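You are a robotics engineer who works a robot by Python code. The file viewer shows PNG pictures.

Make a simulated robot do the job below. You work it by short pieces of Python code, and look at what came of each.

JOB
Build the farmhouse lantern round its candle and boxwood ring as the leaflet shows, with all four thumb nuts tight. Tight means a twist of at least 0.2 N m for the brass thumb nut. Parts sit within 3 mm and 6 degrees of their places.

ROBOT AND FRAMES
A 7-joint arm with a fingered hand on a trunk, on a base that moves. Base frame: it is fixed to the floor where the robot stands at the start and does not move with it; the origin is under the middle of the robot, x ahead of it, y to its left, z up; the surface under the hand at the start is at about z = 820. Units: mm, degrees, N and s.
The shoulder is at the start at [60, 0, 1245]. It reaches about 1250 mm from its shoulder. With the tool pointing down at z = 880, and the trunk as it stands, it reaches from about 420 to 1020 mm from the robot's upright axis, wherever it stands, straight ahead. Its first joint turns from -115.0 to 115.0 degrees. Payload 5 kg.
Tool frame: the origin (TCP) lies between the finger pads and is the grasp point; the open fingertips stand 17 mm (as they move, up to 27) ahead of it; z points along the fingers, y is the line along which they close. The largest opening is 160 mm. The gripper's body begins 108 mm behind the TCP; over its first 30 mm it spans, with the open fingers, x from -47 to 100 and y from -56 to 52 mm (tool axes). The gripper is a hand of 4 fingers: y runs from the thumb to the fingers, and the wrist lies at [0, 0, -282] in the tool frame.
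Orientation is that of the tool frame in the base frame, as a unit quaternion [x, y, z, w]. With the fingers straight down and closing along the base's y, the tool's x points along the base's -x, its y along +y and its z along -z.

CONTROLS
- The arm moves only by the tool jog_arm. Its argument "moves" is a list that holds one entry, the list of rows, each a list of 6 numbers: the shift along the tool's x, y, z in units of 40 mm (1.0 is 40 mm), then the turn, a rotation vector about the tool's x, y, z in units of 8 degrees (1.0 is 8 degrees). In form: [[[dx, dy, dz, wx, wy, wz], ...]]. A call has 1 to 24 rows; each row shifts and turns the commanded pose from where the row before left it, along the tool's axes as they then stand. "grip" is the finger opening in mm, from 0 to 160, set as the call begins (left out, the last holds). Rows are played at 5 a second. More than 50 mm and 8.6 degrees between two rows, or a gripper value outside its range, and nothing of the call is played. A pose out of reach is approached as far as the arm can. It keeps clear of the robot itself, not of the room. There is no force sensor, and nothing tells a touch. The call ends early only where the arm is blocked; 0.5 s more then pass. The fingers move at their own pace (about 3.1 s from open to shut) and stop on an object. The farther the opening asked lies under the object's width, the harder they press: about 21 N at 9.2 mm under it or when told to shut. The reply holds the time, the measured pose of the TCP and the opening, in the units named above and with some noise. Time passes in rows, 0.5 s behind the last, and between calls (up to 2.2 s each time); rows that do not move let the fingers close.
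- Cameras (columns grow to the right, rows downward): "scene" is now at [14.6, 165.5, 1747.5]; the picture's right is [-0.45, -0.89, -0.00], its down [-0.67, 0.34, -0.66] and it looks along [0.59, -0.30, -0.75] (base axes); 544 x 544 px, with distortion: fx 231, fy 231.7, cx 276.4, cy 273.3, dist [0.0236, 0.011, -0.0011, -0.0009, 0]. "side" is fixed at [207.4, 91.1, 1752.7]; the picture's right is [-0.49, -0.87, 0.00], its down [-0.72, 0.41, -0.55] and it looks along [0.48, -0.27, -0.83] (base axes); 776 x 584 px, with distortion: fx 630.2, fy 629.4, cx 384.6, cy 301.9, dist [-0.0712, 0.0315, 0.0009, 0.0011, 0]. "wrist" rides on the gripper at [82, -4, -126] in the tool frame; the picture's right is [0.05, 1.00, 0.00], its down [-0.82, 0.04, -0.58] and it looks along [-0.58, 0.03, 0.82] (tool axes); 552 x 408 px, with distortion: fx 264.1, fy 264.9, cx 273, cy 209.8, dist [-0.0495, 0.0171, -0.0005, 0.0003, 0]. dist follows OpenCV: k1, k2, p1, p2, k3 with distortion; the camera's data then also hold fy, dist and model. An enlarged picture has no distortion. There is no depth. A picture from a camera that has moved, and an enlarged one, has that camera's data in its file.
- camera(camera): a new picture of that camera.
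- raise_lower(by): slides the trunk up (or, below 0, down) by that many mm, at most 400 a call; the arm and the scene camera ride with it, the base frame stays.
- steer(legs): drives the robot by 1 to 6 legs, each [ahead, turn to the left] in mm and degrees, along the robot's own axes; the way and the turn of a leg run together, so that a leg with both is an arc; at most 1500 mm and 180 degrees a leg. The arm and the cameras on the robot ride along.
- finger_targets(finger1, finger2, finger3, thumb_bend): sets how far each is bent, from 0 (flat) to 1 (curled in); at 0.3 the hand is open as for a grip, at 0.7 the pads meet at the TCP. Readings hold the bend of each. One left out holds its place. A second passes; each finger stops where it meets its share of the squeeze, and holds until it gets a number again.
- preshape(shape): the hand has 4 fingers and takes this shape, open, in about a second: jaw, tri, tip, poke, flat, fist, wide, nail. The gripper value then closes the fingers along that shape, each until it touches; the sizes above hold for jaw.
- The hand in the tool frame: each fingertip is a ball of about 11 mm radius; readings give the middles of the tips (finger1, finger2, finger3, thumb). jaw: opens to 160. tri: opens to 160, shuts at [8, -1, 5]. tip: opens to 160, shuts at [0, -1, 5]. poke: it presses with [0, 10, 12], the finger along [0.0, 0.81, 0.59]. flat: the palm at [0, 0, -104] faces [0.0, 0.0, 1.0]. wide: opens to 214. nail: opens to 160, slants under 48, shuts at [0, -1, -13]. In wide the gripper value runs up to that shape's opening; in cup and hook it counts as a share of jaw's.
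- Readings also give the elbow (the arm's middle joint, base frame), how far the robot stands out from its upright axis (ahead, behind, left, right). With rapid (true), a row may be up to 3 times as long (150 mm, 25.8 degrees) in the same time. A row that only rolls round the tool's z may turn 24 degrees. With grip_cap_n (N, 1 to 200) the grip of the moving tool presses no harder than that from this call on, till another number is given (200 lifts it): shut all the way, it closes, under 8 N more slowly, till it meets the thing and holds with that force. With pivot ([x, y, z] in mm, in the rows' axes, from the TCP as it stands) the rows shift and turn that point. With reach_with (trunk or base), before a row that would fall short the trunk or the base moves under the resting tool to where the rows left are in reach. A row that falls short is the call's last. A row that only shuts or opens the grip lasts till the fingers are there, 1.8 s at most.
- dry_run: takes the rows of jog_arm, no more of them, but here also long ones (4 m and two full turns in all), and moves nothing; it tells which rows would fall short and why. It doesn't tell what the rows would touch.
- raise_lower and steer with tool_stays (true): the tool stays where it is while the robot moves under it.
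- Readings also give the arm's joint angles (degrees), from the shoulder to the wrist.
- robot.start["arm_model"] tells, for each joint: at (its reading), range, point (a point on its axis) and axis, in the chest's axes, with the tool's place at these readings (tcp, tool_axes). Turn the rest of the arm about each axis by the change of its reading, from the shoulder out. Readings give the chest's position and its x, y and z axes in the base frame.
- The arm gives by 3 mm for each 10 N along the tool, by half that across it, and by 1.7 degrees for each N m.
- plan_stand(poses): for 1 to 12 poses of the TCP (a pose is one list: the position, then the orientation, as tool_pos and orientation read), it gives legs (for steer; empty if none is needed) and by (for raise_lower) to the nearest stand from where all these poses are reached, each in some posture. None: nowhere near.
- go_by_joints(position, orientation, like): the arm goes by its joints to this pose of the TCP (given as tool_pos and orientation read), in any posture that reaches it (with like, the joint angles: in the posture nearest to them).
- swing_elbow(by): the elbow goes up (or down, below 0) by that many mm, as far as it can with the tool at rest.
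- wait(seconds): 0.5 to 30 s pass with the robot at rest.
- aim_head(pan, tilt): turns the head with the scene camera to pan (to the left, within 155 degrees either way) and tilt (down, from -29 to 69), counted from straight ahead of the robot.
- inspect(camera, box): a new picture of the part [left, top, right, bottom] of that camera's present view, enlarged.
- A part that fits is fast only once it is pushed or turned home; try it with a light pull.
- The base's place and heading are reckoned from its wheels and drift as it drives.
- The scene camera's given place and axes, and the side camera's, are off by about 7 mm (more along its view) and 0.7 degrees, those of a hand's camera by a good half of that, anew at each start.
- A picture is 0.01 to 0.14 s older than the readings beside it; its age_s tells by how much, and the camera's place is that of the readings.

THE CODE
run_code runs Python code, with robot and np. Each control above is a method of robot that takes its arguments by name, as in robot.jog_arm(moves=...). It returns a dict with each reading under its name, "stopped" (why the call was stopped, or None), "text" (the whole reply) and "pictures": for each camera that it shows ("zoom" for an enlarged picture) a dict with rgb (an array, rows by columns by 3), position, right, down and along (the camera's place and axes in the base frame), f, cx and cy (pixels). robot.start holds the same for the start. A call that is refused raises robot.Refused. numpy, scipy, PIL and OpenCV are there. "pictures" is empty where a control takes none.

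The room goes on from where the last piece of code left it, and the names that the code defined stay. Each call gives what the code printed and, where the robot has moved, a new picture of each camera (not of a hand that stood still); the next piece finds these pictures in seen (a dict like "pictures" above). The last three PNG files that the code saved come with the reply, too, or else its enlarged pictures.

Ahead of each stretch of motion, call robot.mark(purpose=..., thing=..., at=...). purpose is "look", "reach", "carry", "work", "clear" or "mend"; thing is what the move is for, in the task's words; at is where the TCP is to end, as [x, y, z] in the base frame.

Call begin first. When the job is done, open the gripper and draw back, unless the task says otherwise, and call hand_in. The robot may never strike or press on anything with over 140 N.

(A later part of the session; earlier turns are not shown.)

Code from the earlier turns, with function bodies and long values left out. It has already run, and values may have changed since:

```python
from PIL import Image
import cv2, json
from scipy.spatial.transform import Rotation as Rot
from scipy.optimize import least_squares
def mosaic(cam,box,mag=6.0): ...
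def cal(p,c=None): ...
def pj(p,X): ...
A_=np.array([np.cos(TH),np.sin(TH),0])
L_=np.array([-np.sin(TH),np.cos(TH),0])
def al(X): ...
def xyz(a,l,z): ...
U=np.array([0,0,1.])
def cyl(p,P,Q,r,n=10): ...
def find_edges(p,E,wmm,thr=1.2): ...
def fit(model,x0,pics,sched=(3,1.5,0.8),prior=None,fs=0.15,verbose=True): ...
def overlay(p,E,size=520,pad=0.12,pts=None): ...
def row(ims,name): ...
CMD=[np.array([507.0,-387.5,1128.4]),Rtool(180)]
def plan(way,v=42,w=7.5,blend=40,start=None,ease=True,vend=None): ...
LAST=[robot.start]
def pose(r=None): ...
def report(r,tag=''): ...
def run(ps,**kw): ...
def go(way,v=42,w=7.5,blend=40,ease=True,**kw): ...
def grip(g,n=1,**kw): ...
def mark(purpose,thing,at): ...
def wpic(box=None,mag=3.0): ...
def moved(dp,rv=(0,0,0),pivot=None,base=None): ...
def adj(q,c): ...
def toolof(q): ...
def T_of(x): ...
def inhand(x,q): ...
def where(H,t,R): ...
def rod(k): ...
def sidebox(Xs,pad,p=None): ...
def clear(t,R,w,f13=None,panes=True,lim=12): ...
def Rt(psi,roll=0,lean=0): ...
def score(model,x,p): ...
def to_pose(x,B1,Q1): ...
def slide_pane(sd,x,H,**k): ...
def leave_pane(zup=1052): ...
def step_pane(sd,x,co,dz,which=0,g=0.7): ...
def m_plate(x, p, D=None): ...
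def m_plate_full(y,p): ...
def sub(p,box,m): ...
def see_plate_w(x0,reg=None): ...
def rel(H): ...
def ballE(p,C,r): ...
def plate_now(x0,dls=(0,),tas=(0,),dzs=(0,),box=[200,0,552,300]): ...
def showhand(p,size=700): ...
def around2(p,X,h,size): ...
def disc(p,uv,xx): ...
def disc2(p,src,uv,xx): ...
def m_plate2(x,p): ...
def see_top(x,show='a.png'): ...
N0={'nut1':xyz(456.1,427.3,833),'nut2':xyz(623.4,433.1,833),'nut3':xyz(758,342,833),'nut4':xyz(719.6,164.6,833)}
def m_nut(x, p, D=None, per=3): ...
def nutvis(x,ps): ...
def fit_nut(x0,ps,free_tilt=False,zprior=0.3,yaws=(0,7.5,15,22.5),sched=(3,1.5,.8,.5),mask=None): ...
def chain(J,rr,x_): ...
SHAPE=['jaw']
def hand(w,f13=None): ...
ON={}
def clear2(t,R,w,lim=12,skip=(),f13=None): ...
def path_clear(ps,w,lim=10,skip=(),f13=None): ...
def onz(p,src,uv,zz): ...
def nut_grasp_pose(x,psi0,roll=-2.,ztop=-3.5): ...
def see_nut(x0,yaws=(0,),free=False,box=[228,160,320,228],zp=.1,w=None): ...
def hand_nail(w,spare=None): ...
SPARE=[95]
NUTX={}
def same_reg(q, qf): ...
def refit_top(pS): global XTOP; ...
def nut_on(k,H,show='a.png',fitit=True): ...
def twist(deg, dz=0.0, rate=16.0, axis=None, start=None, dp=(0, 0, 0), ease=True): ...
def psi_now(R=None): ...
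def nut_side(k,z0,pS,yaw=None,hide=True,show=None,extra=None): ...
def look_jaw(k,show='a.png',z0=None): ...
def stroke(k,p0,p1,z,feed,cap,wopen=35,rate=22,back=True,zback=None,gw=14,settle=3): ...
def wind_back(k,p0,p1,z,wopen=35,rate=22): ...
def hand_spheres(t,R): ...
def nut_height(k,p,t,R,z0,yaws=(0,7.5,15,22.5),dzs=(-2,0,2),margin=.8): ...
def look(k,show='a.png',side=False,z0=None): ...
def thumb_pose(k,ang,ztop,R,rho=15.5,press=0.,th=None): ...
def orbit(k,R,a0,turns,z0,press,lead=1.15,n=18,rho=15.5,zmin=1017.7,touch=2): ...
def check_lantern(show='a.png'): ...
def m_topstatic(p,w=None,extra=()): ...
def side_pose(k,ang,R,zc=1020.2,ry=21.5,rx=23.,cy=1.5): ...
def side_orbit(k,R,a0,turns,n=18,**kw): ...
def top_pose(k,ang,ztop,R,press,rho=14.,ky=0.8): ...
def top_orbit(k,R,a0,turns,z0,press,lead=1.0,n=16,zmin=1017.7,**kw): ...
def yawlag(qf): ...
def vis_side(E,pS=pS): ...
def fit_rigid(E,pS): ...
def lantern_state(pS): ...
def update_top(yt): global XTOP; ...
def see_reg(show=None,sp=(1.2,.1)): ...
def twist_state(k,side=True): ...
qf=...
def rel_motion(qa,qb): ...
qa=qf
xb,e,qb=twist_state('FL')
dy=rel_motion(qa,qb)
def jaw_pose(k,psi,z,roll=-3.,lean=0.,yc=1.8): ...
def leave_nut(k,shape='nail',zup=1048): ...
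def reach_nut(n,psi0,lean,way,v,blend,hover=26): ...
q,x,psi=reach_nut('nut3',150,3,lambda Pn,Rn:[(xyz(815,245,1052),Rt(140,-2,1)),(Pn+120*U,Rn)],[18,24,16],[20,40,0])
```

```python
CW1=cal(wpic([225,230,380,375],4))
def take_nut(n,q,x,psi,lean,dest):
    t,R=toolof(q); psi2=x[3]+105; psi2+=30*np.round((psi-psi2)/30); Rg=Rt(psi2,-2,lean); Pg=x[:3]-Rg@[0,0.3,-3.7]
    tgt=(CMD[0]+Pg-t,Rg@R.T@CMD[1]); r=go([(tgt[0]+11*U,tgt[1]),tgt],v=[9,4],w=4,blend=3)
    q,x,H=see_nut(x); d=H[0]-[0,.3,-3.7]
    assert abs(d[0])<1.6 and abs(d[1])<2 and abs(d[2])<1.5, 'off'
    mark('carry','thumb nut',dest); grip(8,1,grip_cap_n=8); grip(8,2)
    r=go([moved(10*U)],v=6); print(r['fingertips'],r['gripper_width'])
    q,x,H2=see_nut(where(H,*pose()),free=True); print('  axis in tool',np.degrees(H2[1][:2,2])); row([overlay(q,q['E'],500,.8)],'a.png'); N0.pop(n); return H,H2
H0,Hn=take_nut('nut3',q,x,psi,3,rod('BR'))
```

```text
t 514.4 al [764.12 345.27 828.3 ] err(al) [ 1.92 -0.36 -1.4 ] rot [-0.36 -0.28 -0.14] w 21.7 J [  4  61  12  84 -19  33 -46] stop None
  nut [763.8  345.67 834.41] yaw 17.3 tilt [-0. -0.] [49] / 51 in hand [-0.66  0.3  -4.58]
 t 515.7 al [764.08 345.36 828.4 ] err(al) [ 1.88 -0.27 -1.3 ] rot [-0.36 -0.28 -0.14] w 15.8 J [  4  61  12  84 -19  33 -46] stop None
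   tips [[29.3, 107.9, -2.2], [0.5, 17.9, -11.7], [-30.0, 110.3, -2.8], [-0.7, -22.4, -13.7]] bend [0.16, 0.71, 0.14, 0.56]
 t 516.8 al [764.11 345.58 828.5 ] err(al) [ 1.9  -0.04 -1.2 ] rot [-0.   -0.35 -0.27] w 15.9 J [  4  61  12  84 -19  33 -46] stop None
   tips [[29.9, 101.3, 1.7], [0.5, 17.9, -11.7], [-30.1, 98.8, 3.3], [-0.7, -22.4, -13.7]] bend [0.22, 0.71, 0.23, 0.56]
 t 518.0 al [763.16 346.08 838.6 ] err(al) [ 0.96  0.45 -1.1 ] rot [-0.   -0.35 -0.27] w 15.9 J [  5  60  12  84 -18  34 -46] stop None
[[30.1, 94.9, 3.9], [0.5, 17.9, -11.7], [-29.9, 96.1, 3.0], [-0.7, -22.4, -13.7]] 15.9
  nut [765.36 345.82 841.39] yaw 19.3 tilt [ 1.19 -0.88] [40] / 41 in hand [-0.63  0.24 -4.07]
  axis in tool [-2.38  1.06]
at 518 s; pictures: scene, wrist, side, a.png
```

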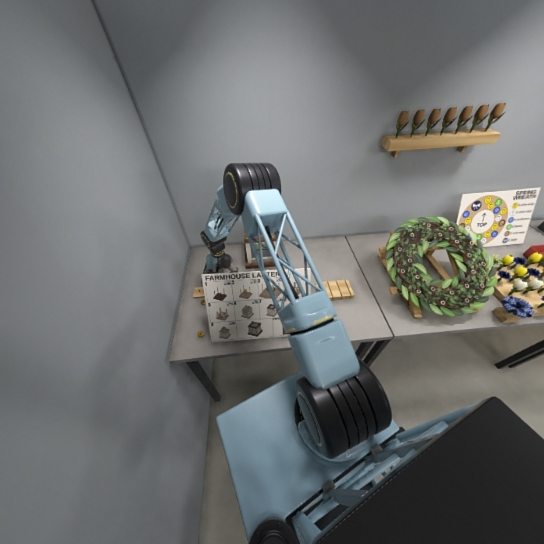

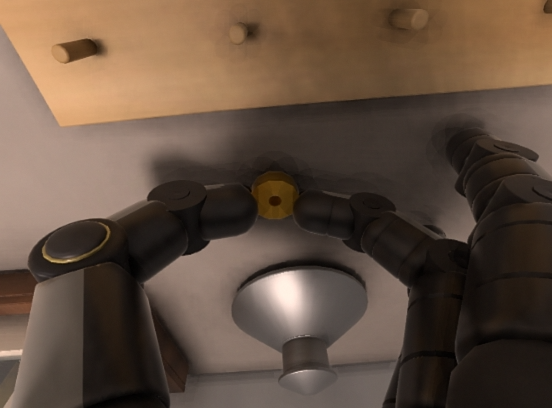

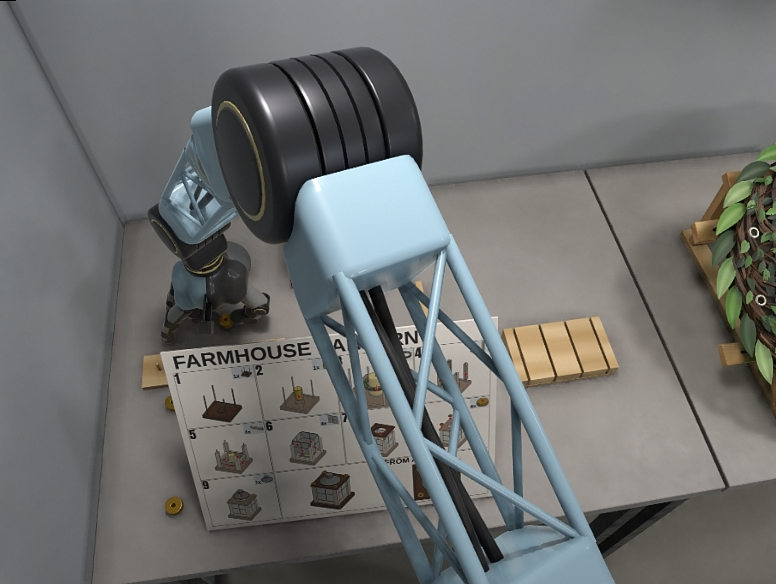

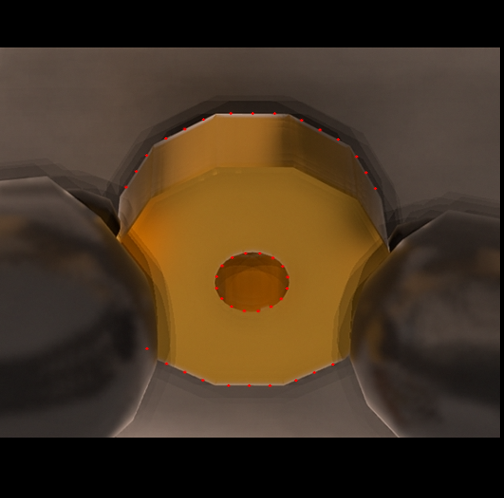

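```python
NH=13.0; SPARE[0]=95
def nut_on(k,H,show='a.png'):
    qf=see_reg(sp=(1.2,.05)); t,R=toolof(qf); n=score(lambda x,p:qf['E'],None,qf)
    q,x,H2=see_nut(where(H,*pose()),free=True,zp=.3)
    Hm=((H[0]+H2[0])/2,H[1])
    xt=where(Hm,t,R); B,Q=T_of(xt); d=al(B-NH*Q[:,2]-rod(k)); print('  reg inl',n,'/',len(qf['E']),'true-cmd',al(t-CMD[0]),'\n  nut bottom - rod tip',d,'top',B[2].round(2),'axis in tool',np.degrees(H2[1][:2,2]))
    if show: row([cv2.resize(qf['rgb'],None,fx=.5,fy=.5),overlay(q,q['E'],500,.8)],show)
    return xt,Hm,d,(t,R)
def carry_nut(k,H0,Hn,psi,roll,lean,way,v,blend):
    H=((H0[0]*[1,0,1]+Hn[0]*[1,2,1])/2,H0[1]); Rh=Rt(psi,roll,lean); Ph=rod(k)+(3.2+NH)*U-Rh@H[0]
    ps=plan(way(Ph,Rh)+[(Ph,Rh)],v=v,w=8,blend=blend); c=path_clear(ps[2:],15,12,skip=('rod'+k,)); print(len(ps),c); assert min(c.values(),default=99)>2
    run(ps); return nut_on(k,H)
xt,Hn,d,_=carry_nut('BR',H0,Hn,166,-2,3,lambda Ph,Rh:[(CMD[0]+90*U,CMD[1]),(xyz(790,290,1055),Rt(156,-2,3)),(Ph+20*U-22*A_+15*L_,Rh)],[20,30,32,8],[20,50,14,0])
```

```text
24 {'backwall': 11.1, 'lantern': 11.7}
 t 523.4 al [ 978.56   76.57 1032.3 ] err(al) [ 1.02 -1.1  -1.43] rot [-0.2  -0.15 -0.54] w 15.8 J [ 26  64  20  48 -17  67 -86] stop None
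  nut [ 979.87   76.85 1036.34] yaw 3.1 tilt [0.55 0.46] [40] / 41 in hand [-1.08  0.24 -3.47]
  reg inl 49 / 143 true-cmd [ 0.67 -0.6  -1.38] 
  nut bottom - rod tip [ 0.89 -0.58  1.41] top 1036.29 axis in tool [-3.37  1.28]
at 523 s; pictures: scene, wrist, side, a.png
```

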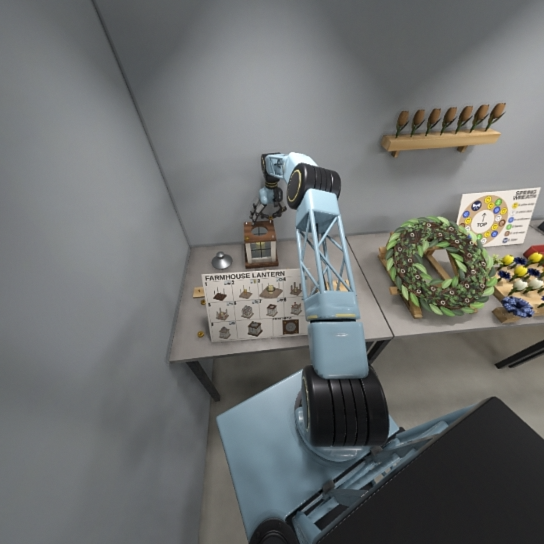

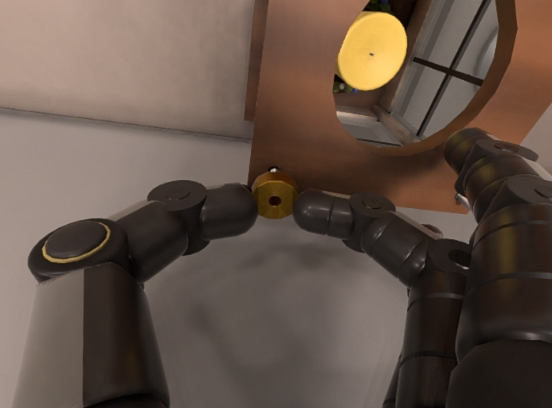

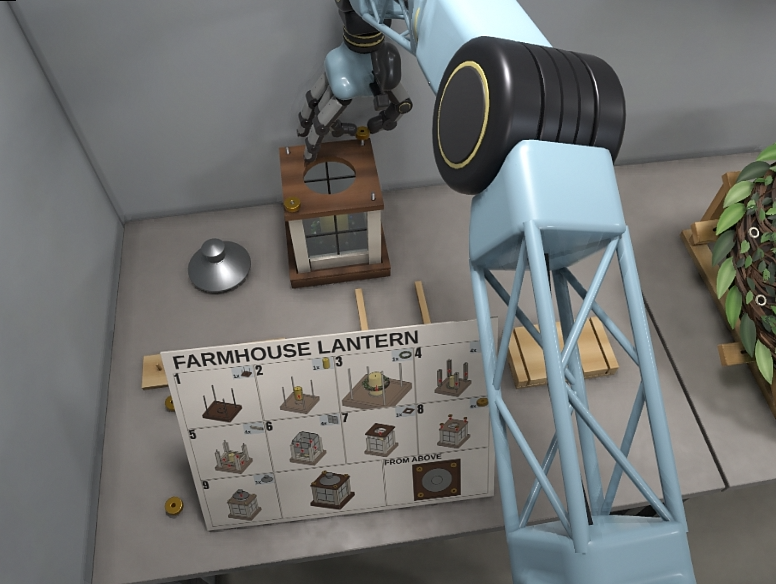

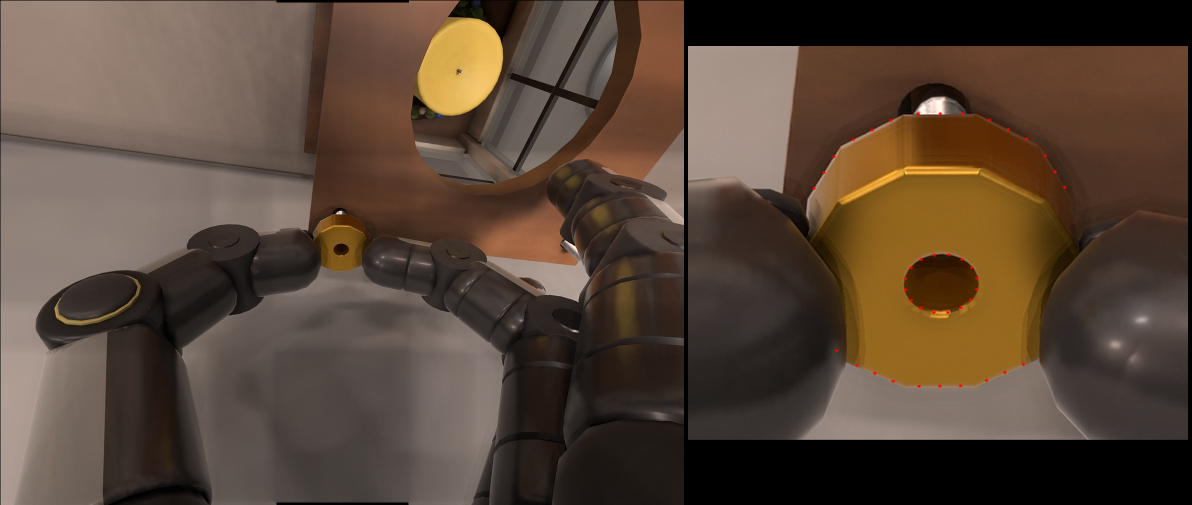

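```python
k='BR'
pS=cal(mosaic('side',sidebox([rod(k)],30),6))
Image.fromarray(pS['rgb']).save('s.png')
pw=cal(wpic([215,140,335,235],4.5))
Image.fromarray(pw['rgb']).save('w.png')
r=robot.camera(camera='wrist'); Image.fromarray(r['pictures']['wrist']['rgb']).resize((1104,816)).save('wf.png')
```

```text
at 523 s; pictures: s.png, w.png, wf.png
```

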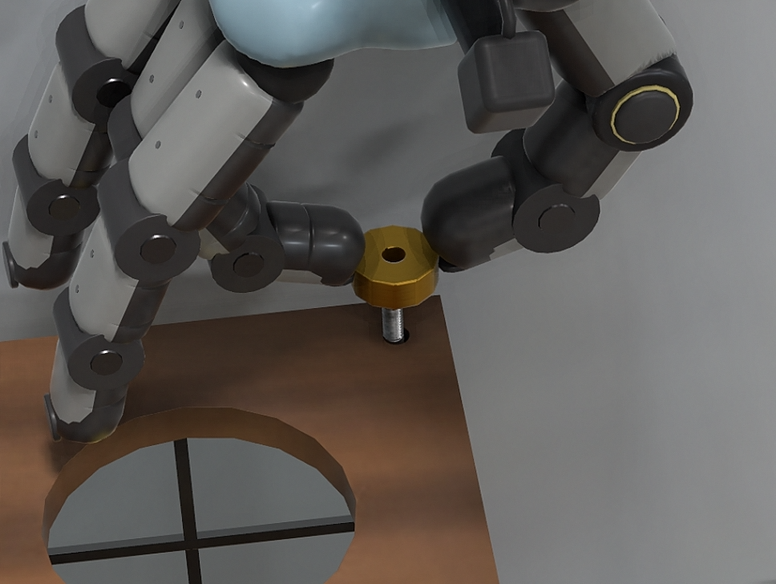

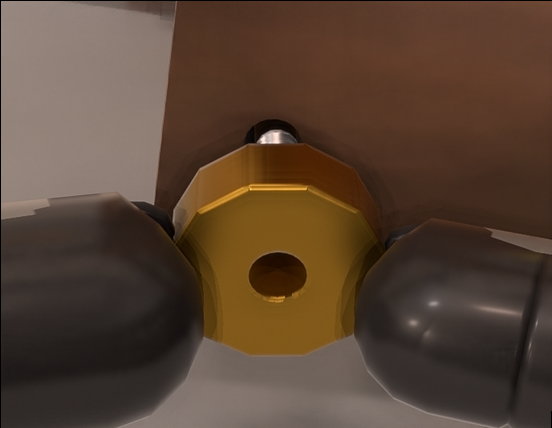

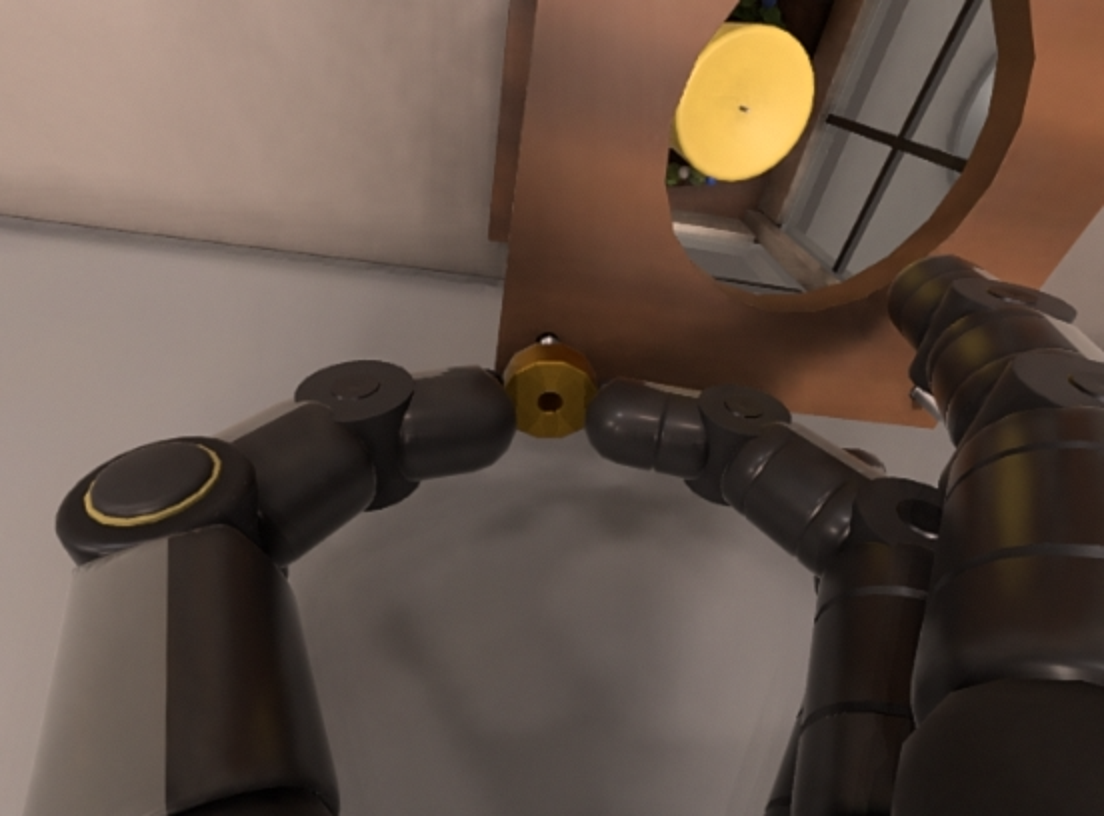

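```python
k='BR'
xs,n=fit_nut(xt,[pS],zprior=3.0,yaws=(0,),sched=(2,1,.6,.4))
print(al(xs[:3]-rod(k)),n, xs[3])
mod=lambda y,p: cyl(p,rod(k)+np.r_[y,0]-6*U,rod(k)+np.r_[y,0]-12*U,3,8)
y=fit(mod,np.zeros(2),[pS],sched=(2,1,.5),prior=lambda y:y*.05); print(al(np.r_[y,0]))
v=pS['position']-rod(k); e=np.cross(U,v); e/=np.linalg.norm(e); print('lateral dir',al(e),'nut-rod lateral',(xs[:3]-rod(k)-np.r_[y,0])@e,' wrist est',(xt[:3]-rod(k))@e)
row([overlay(pS,np.vstack([m_nut(xs,pS),mod(y,pS)]),600,.5)],'a.png')
```

```text
[ 1.28 -1.2  14.41] [36] 24.214151172188732
  side found 14 / 16 inl 8 med 0.03
[ 0.57 -0.1   0.  ]
lateral dir [-0.1 -1.   0. ] nut-rod lateral 1.034175398892245  wrist est 0.4580791942402904
at 523 s; pictures: a.png
```

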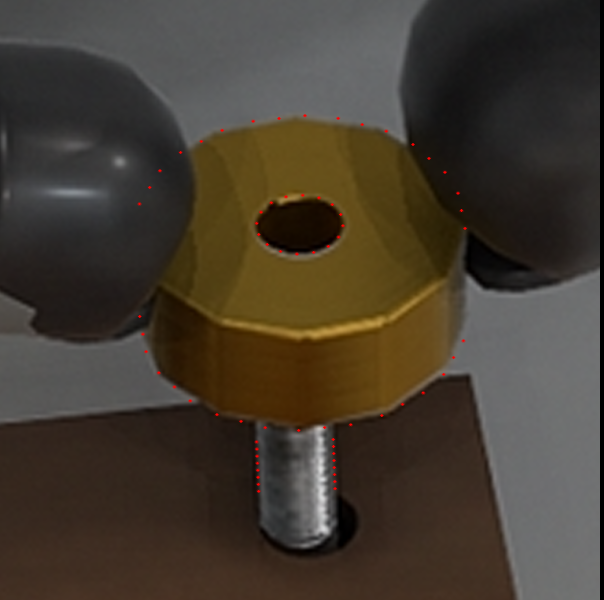

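```python
k='BR'
c=-0.95*A_+0.85*L_
p1=moved(c-0.3*U); p2=moved(c-5.5*U)
r=run(plan([p1,p2],v=[1.2,1.8],blend=0.3)+[p2]); print(r['fingertips'],r['gripper_width'])
xt,Hn2,d,(t,R)=nut_on(k,Hn,show=None)
pS=cal(mosaic('side',sidebox([rod(k)],30),6))
xs,n=fit_nut(xt,[pS],zprior=3.0,yaws=(0,),sched=(2,1,.6,.4)); print(al(xs[:3]-rod(k)),n)
pw=cal(wpic([228,160,320,228],6))
row([overlay(pS,m_nut(xs,pS),500,.8),pw['rgb']],'a.png')
```

```text
t 524.8 al [ 976.27   78.05 1028.5 ] err(al) [-0.32 -0.47  0.27] rot [-0.1  -0.13 -0.08] w 15.4 J [ 26  64  20  49 -17  67 -87] stop None
[[30.2, 93.3, 3.9], [0.3, 17.5, -11.0], [-30.1, 93.6, 5.0], [0.4, -20.7, -13.3]] 15.4
  nut [ 978.49   77.6  1030.75] yaw 8.9 tilt [ 0.57 -0.99] [40] / 40 in hand [-1.85  0.61 -2.8 ]
  reg inl 42 / 141 true-cmd [ 0.18 -0.99 -0.7 ] 
  nut bottom - rod tip [-0.02  0.14 -3.93] top 1030.96 axis in tool [-2.14  1.42]
[ 0.55 -0.11  9.07] [36]
at 525 s; pictures: scene, wrist, side, a.png
```

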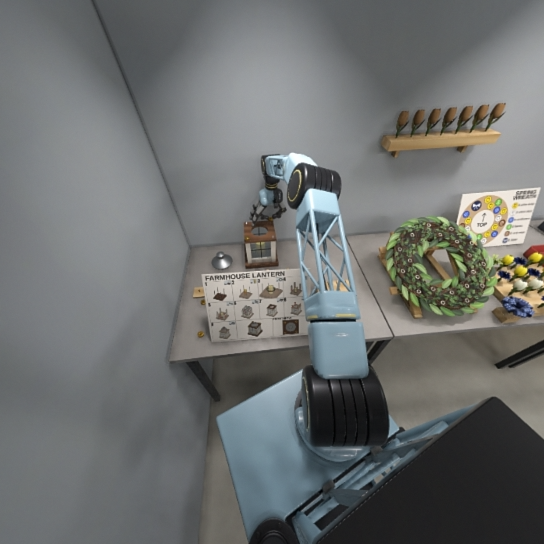

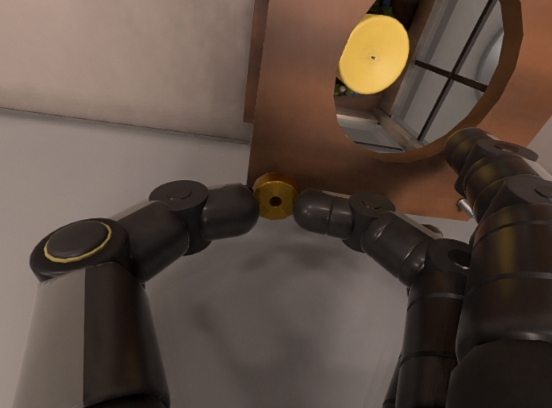

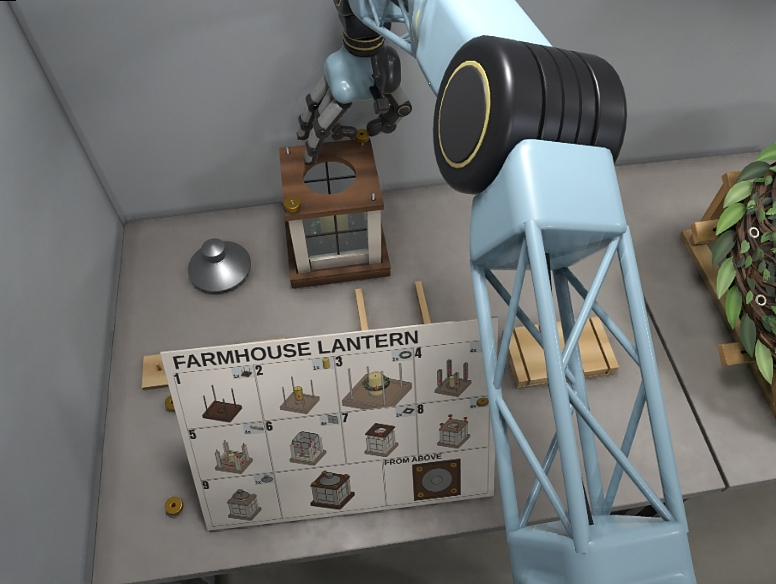

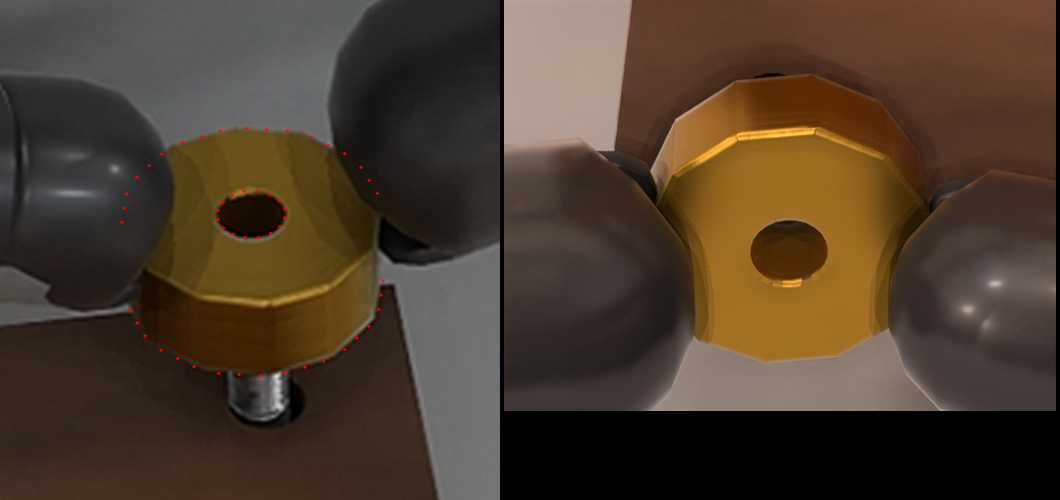

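```python
k='BR'
p2=moved(0.5*A_-7.3*U)
r=run(plan([p2],v=2.2)+[p2]); print(r['fingertips'],r['gripper_width'])
xt,Hn2,d,(t,R)=nut_on(k,Hn2,show=None)
pS=cal(mosaic('side',sidebox([rod(k)],30),6))
xs,Es=nut_height(k,pS,t,R,1024.8)
pw=cal(wpic([228,160,320,228],6))
row([overlay(pS,Es,500,.8),pw['rgb']],'a.png')
```

```text
t 526.3 al [ 975.65   77.17 1020.  ] err(al) [-1.44 -1.35 -0.93] rot [-0.1  -0.13 -0.08] w 15.3 J [ 26  64  20  49 -17  66 -87] stop None
[[30.2, 93.3, 3.9], [0.3, 17.5, -11.0], [-30.1, 93.6, 5.0], [0.4, -20.7, -13.3]] 15.3
  nut [ 978.63   77.49 1023.31] yaw 9.0 tilt [ 0.24 -0.57] [40] / 40 in hand [-2.36  0.61 -2.26]
  reg inl 43 / 133 true-cmd [ 0.03 -1.21 -0.49] 
  nut bottom - rod tip [  0.83   0.11 -11.53] top 1023.36 axis in tool [-2.5   1.78]
  side nut BR top 1024.91 off [-0.02 -0.05] yaw 13.3 43 / 56 tip pts 16
at 526 s; pictures: scene, wrist, side, a.png
```

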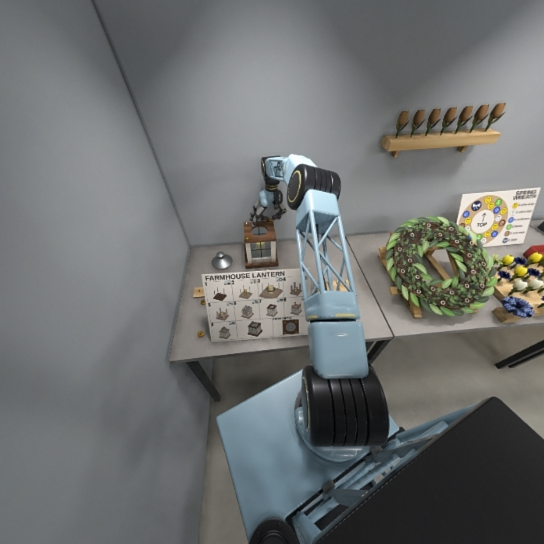

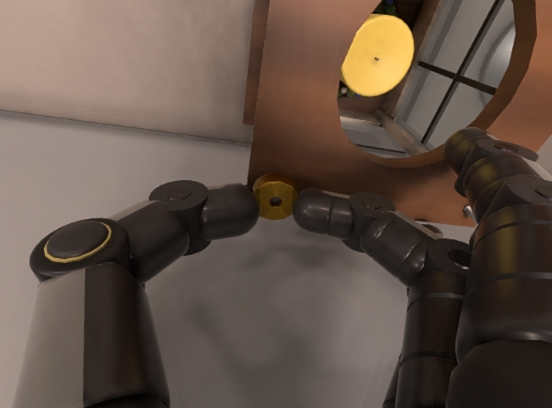

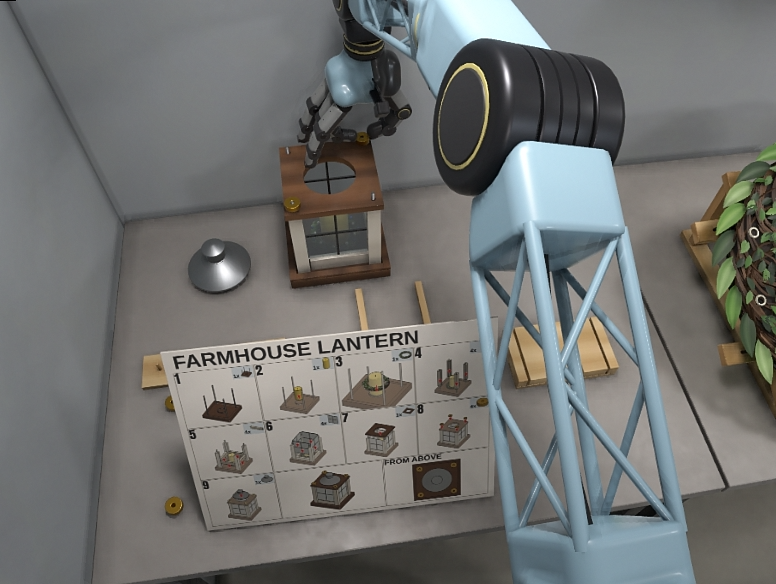

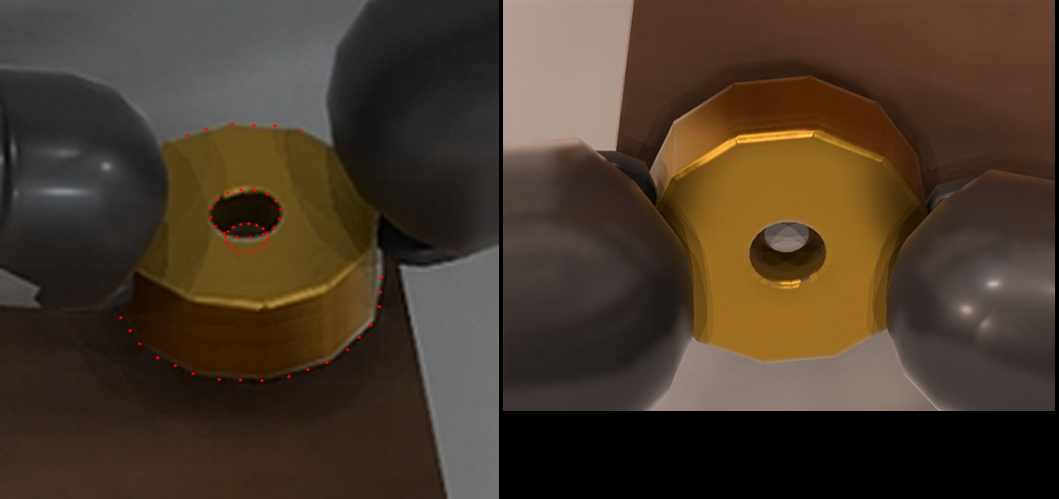

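```python
k='BR'
ON[k]=1024.8
x,xs,(t,R)=look(k,show=None)
ps=twist(15,-0.6,rate=6,axis=rod(k)); print(path_clear(ps,15,12,skip=('rod'+k,'nut'+k)))
mark('work','thumb nut',ps[-1][0])
r=run(ps); print(r['fingertips'])
x,xs,(t,R)=look(k,side=True)
```

```text
wrist nut BR top 1024.6 off [ 0.04 -0.07] yaw 10.7 50 / 53 tip pts 16
  true-cmd [-0.06 -1.29 -0.5 ] rot [-0.03 -0.1  -0.14]
{'backwall': 11.7, 'lantern': -1.7}
 t 527.6 al [ 975.8    77.33 1019.8 ] err(al) [-1.5  -1.38 -0.53] rot [-0.14 -0.16 -0.02] w 15.4 J [ 24  63  16  50 -15  65 -72] stop None
[[30.2, 93.3, 3.9], [0.3, 17.5, -11.0], [-30.1, 93.6, 5.0], [0.4, -20.7, -13.3]]
  wrist nut BR top 1024.41 off [ 0.25 -0.2 ] yaw 21.0 53 / 54 tip pts 16
  true-cmd [-0.59 -1.38  0.38] rot [-0.2  -0.12  0.19]
  side nut BR top 1024.92 off [-0.06 -0.06] yaw 21.0 45 / 56 tip pts 16
at 528 s; pictures: scene, wrist, side, a.png
```

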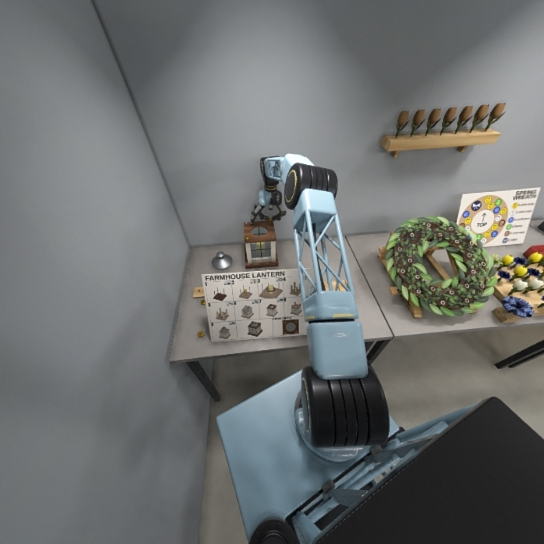

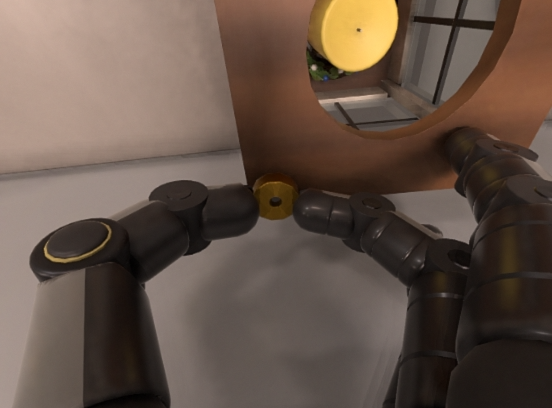

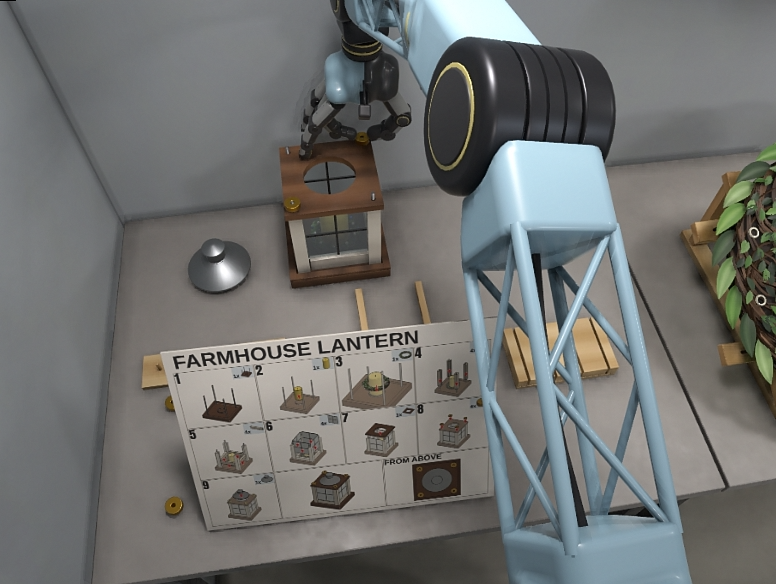

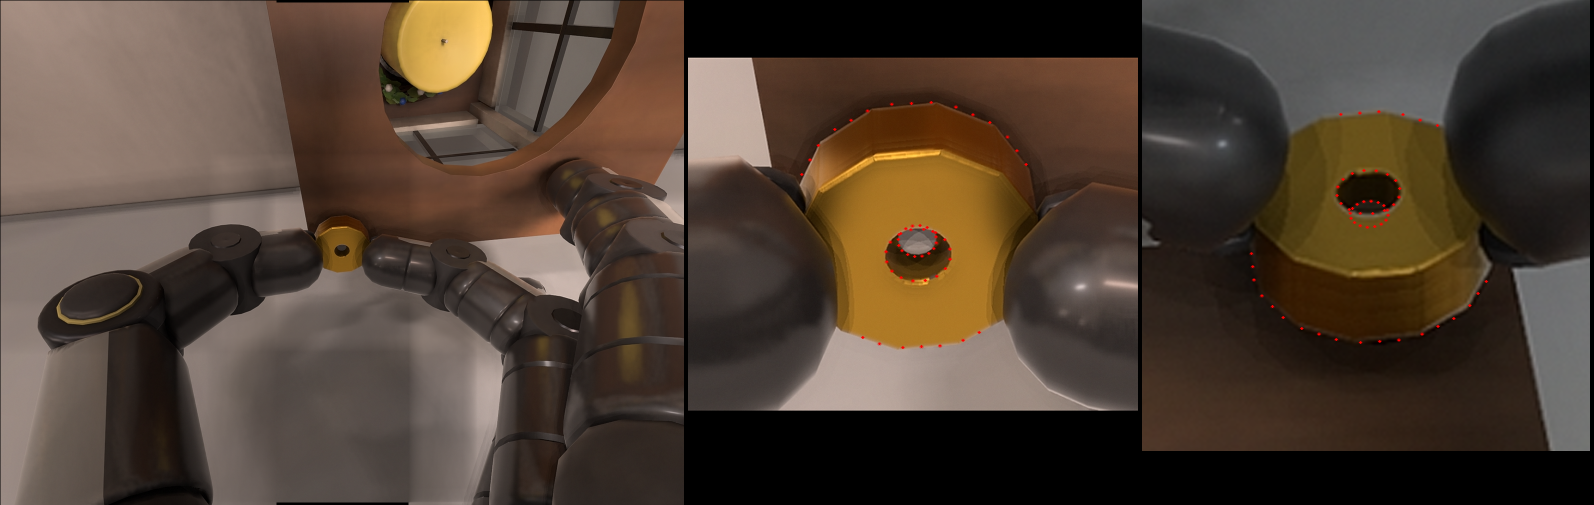

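```python
for sp in (95,125):
    SPARE[0]=sp
    for dz in (0,5,10,20): print(sp,dz,clear2(CMD[0]+dz*U,CMD[1],26,15))
SPARE[0]=95
print(CMD[1].T@(rod('BL')-CMD[0]))
SHAPE[0]='jaw'
for psi in range(150,275,10):
    Ro=Rt(psi,-4); ps=top_orbit('BR',Ro,0,1,1021,7,zmin=1020.8)
    print(psi,path_clear(ps,160,25,skip=('rodBR','nutBR')))
for psi in (151,160,170,180):
    print('open',psi,[clear2(np.r_[CMD[0][:2],1048],Rt(psi,-2,3),w,20) for w in (26,90,160)])
SHAPE[0]='nail'
print(LAST[0]['joint angles'],[ (j['range']) for j in robot.start['arm_model']['joints']] if 'joints' in robot.start['arm_model'] else robot.start['arm_model'].keys())
```

```text
95 0 {'backwall': 12.6, 'lantern': -1.7, 'rodBR': 10.6, 'nutBR': 0.7}
95 5 {'backwall': 12.6, 'lantern': 3.3, 'rodBR': 13.4, 'nutBR': 4.4}
95 10 {'backwall': 12.6, 'lantern': 8.3, 'nutBR': 8.6}
95 20 {'backwall': 12.6}
125 0 {'backwall': 10.6, 'lantern': 14.2, 'rodBL': 7.8, 'rodBR': 10.6, 'nutBR': 0.7}
125 5 {'backwall': 10.6, 'rodBL': 12.3, 'rodBR': 13.4, 'nutBR': 4.4}
125 10 {'backwall': 10.6, 'nutBR': 8.6}
125 20 {'backwall': 10.6}
[ 18.42 125.74   1.86]
150 {'backwall': -24.6, 'lantern': 5.2}
160 {'backwall': -9.1, 'lantern': 5.2}
170 {'backwall': 4.9, 'lantern': 5.2}
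180 {'backwall': 20.0, 'lantern': 5.2, 'nutFL': 16.6}
190 {'lantern': 5.2, 'rodFL': 1.9, 'nutFL': 2.6}
200 {'lantern': 5.2, 'rodFL': 1.5, 'nutFL': 2.6}
210 {'lantern': 5.2, 'rodFL': 1.5, 'nutFL': 2.6}
220 {'lantern': 5.2, 'rodFL': 2.5, 'nutFL': 2.6}
230 {'lantern': 5.2, 'nutFL': 18.4}
240 {'lantern': 5.2}
250 {'lantern': 5.2}
260 {'lantern': 5.2}
270 {'lantern': 5.2}
open 151 [{'backwall': 12.6, 'rodBR': 19.2, 'nutBR': 10.7}, {'backwall': 12.6}, {'backwall': 12.6}]
open 160 [{'backwall': 12.4, 'rodBR': 19.2, 'nutBR': 10.7}, {'backwall': 12.4}, {'backwall': 12.4}]
open 170 [{'backwall': 10.9, 'rodBR': 19.1, 'nutBR': 10.7}, {'backwall': 10.9}, {'backwall': 10.9}]
open 180 [{'backwall': 10.6, 'rodBR': 19.0, 'nutBR': 10.7}, {'backwall': 10.6}, {'backwall': 10.6}]
[24.5, 63.3, 16.5, 49.8, -14.9, 65.0, -72.4] dict_keys(['at', 'range', 'point', 'axis', 'slides', 'tcp', 'tool_axes'])
at 528 s; pictures: none, as the robot has not moved
```

```python
k='BR'; ON[k]=1024.75
grip(26,2,grip_cap_n=200)
SPARE[0]=125
Ro=Rt(180,-4); a0=-90
top=np.r_[CMD[0][:2],1048]
mark('reach','thumb nut',top_pose(k,a0,ON[k],Ro,0)[0])
ps=plan([(CMD[0]+12*U,CMD[1]),(top,Rt(160,-3,2))],v=11,w=6,blend=6); print(path_clear(ps[2:],26,12)); r=run(ps[:-1]); print(r['fingertips'])
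r=robot.preshape(shape='jaw'); report(r); SHAPE[0]='jaw'; print(r['fingertips'])
pa=top_pose(k,a0,ON[k],Ro,-9); pb=top_pose(k,a0,ON[k],Ro,-1.5)
ps=plan([pa,pb],v=[32,5],w=7,blend=5); c=path_clear(ps,160,12); print(len(ps),c); assert min(v for kk,v in c.items() if kk not in('nutBR','rodBR'))>4 if any(kk not in('nutBR','rodBR') for kk in c) else True
r=run(ps); print(r['fingertips'])
x,xs,(t,R)=look(k,side=True)
```

```text
t 529.2 al [ 974.89   77.2  1017.5 ] err(al) [-2.42 -1.52 -2.83] rot [-0.15 -0.05 -0.13] w 25.8 J [ 24  63  16  50 -15  65 -72] stop None
   tips [[30.0, 96.7, 2.9], [-0.3, 23.3, -11.0], [-30.0, 96.4, 4.7], [-0.6, -26.3, -14.0]] bend [0.25, 0.69, 0.26, 0.53]
{'backwall': 9.8}
 t 530.4 al [ 977.44   76.14 1043.2 ] err(al) [ 0.13 -2.58 -1.56] rot [-0.08 -0.32 -0.12] w 25.9 J [ 26  63  18  48 -15  68 -80] stop None
[[30.2, 124.6, -13.0], [-0.3, 23.3, -11.0], [-29.8, 123.8, -13.8], [-0.6, -26.3, -14.0]]
 t 531.3 al [ 977.77   75.84 1044.7 ] err(al) [ 0.46 -2.88 -0.06] rot [-0.19 -0.34 -0.13] w 159.0 J [ 25  63  18  48 -15  68 -80] stop None
[[30.1, 91.1, 5.9], [0.9, 85.4, 8.0], [-30.1, 92.6, 6.0], [0.5, -88.0, 5.8]]
7 {'backwall': 11.8, 'nutBR': 0.8, 'rodBR': 7.8}
 t 533.2 al [ 951.53  146.96 1044.6 ] err(al) [ 1.03 -2.32 -2.84] rot [-0.23 -0.32 -0.35] w 159.9 J [ 24  63  24  49 -19  72 -95] stop None
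[[30.1, 91.1, 5.9], [-0.6, 90.9, 5.4], [-29.7, 91.1, 6.1], [-0.3, -92.9, 3.9]]
  wrist nut BR top 1024.7 off [ 0.07 -0.02] yaw 21.5 57 / 60 tip pts 16
  true-cmd [ 0.02 -1.33 -2.02] rot [-0.3  -0.41 -0.26]
  side nut BR top 1024.9 off [-0.01 -0.06] yaw 23.9 50 / 61 tip pts 16
at 533 s; pictures: scene, wrist, side, a.png
```

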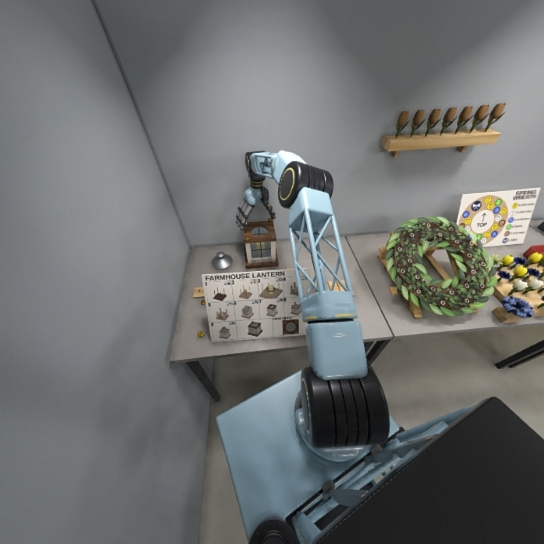

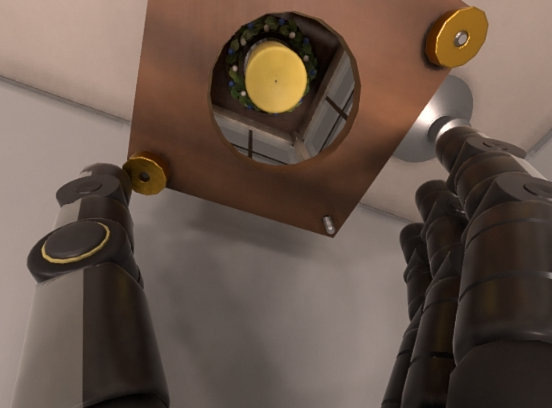

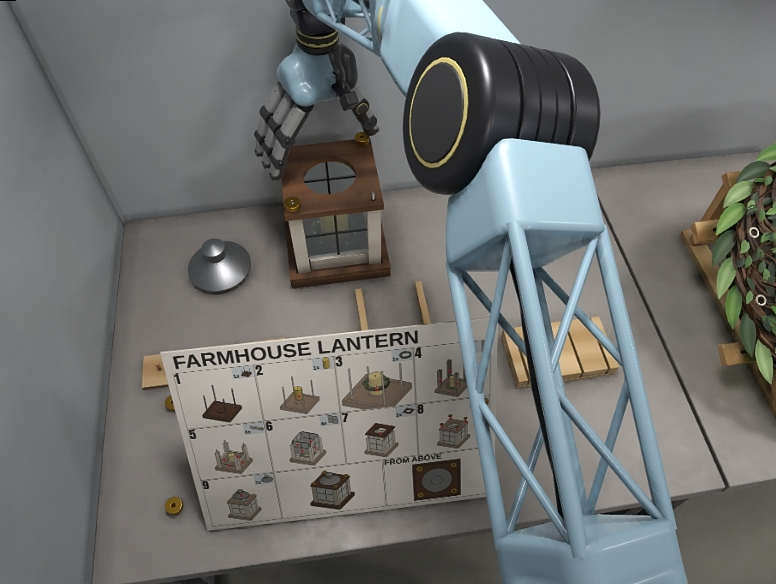

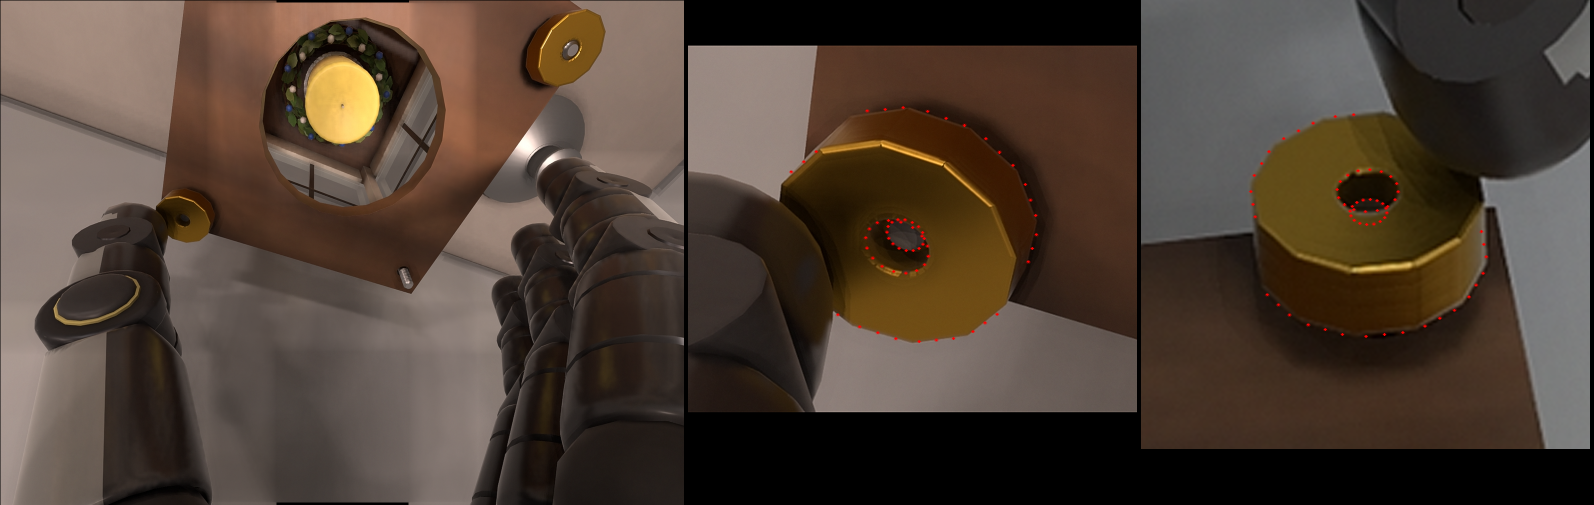

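```python
k='BR'
CMD[0]=CMD[0]+0.2*A_-1.5*L_-1.5*U
mark('work','thumb nut',top_pose(k,a0,1020.8,Ro,7)[0])
ps=[top_pose(k,a0,ON[k],Ro,3.5),top_pose(k,a0-5,ON[k],Ro,6.5)]+top_orbit(k,Ro,a0,3,ON[k],7.0,lead=.85,zmin=1020.8)
r=run(ps); print(r['fingertips'])
x,xs,(t,R)=look(k,side=True,z0=1022.4)
```

```text
t 544.7 al [ 949.11  158.03 1039.3 ] err(al) [0.61 3.51 2.91] rot [-1.15 -0.81  0.1 ] w 159.5 J [ 22  63  23  50 -19  70 -95] stop None
[[30.1, 91.1, 5.9], [-0.6, 90.9, 5.4], [-29.7, 91.1, 6.1], [0.0, -95.0, 2.7]]
  wrist nut BR top 1021.5 off [ 1.25 -0.4 ] yaw 21.6 26 / 26 tip pts 0
  true-cmd [0.25 3.06 3.38] rot [-1.14 -0.79  0.24]
  side nut BR top 1023.19 off [ 0.04 -0.15] yaw 19.7 28 / 28 tip pts 0
at 545 s; pictures: scene, wrist, side, a.png
```

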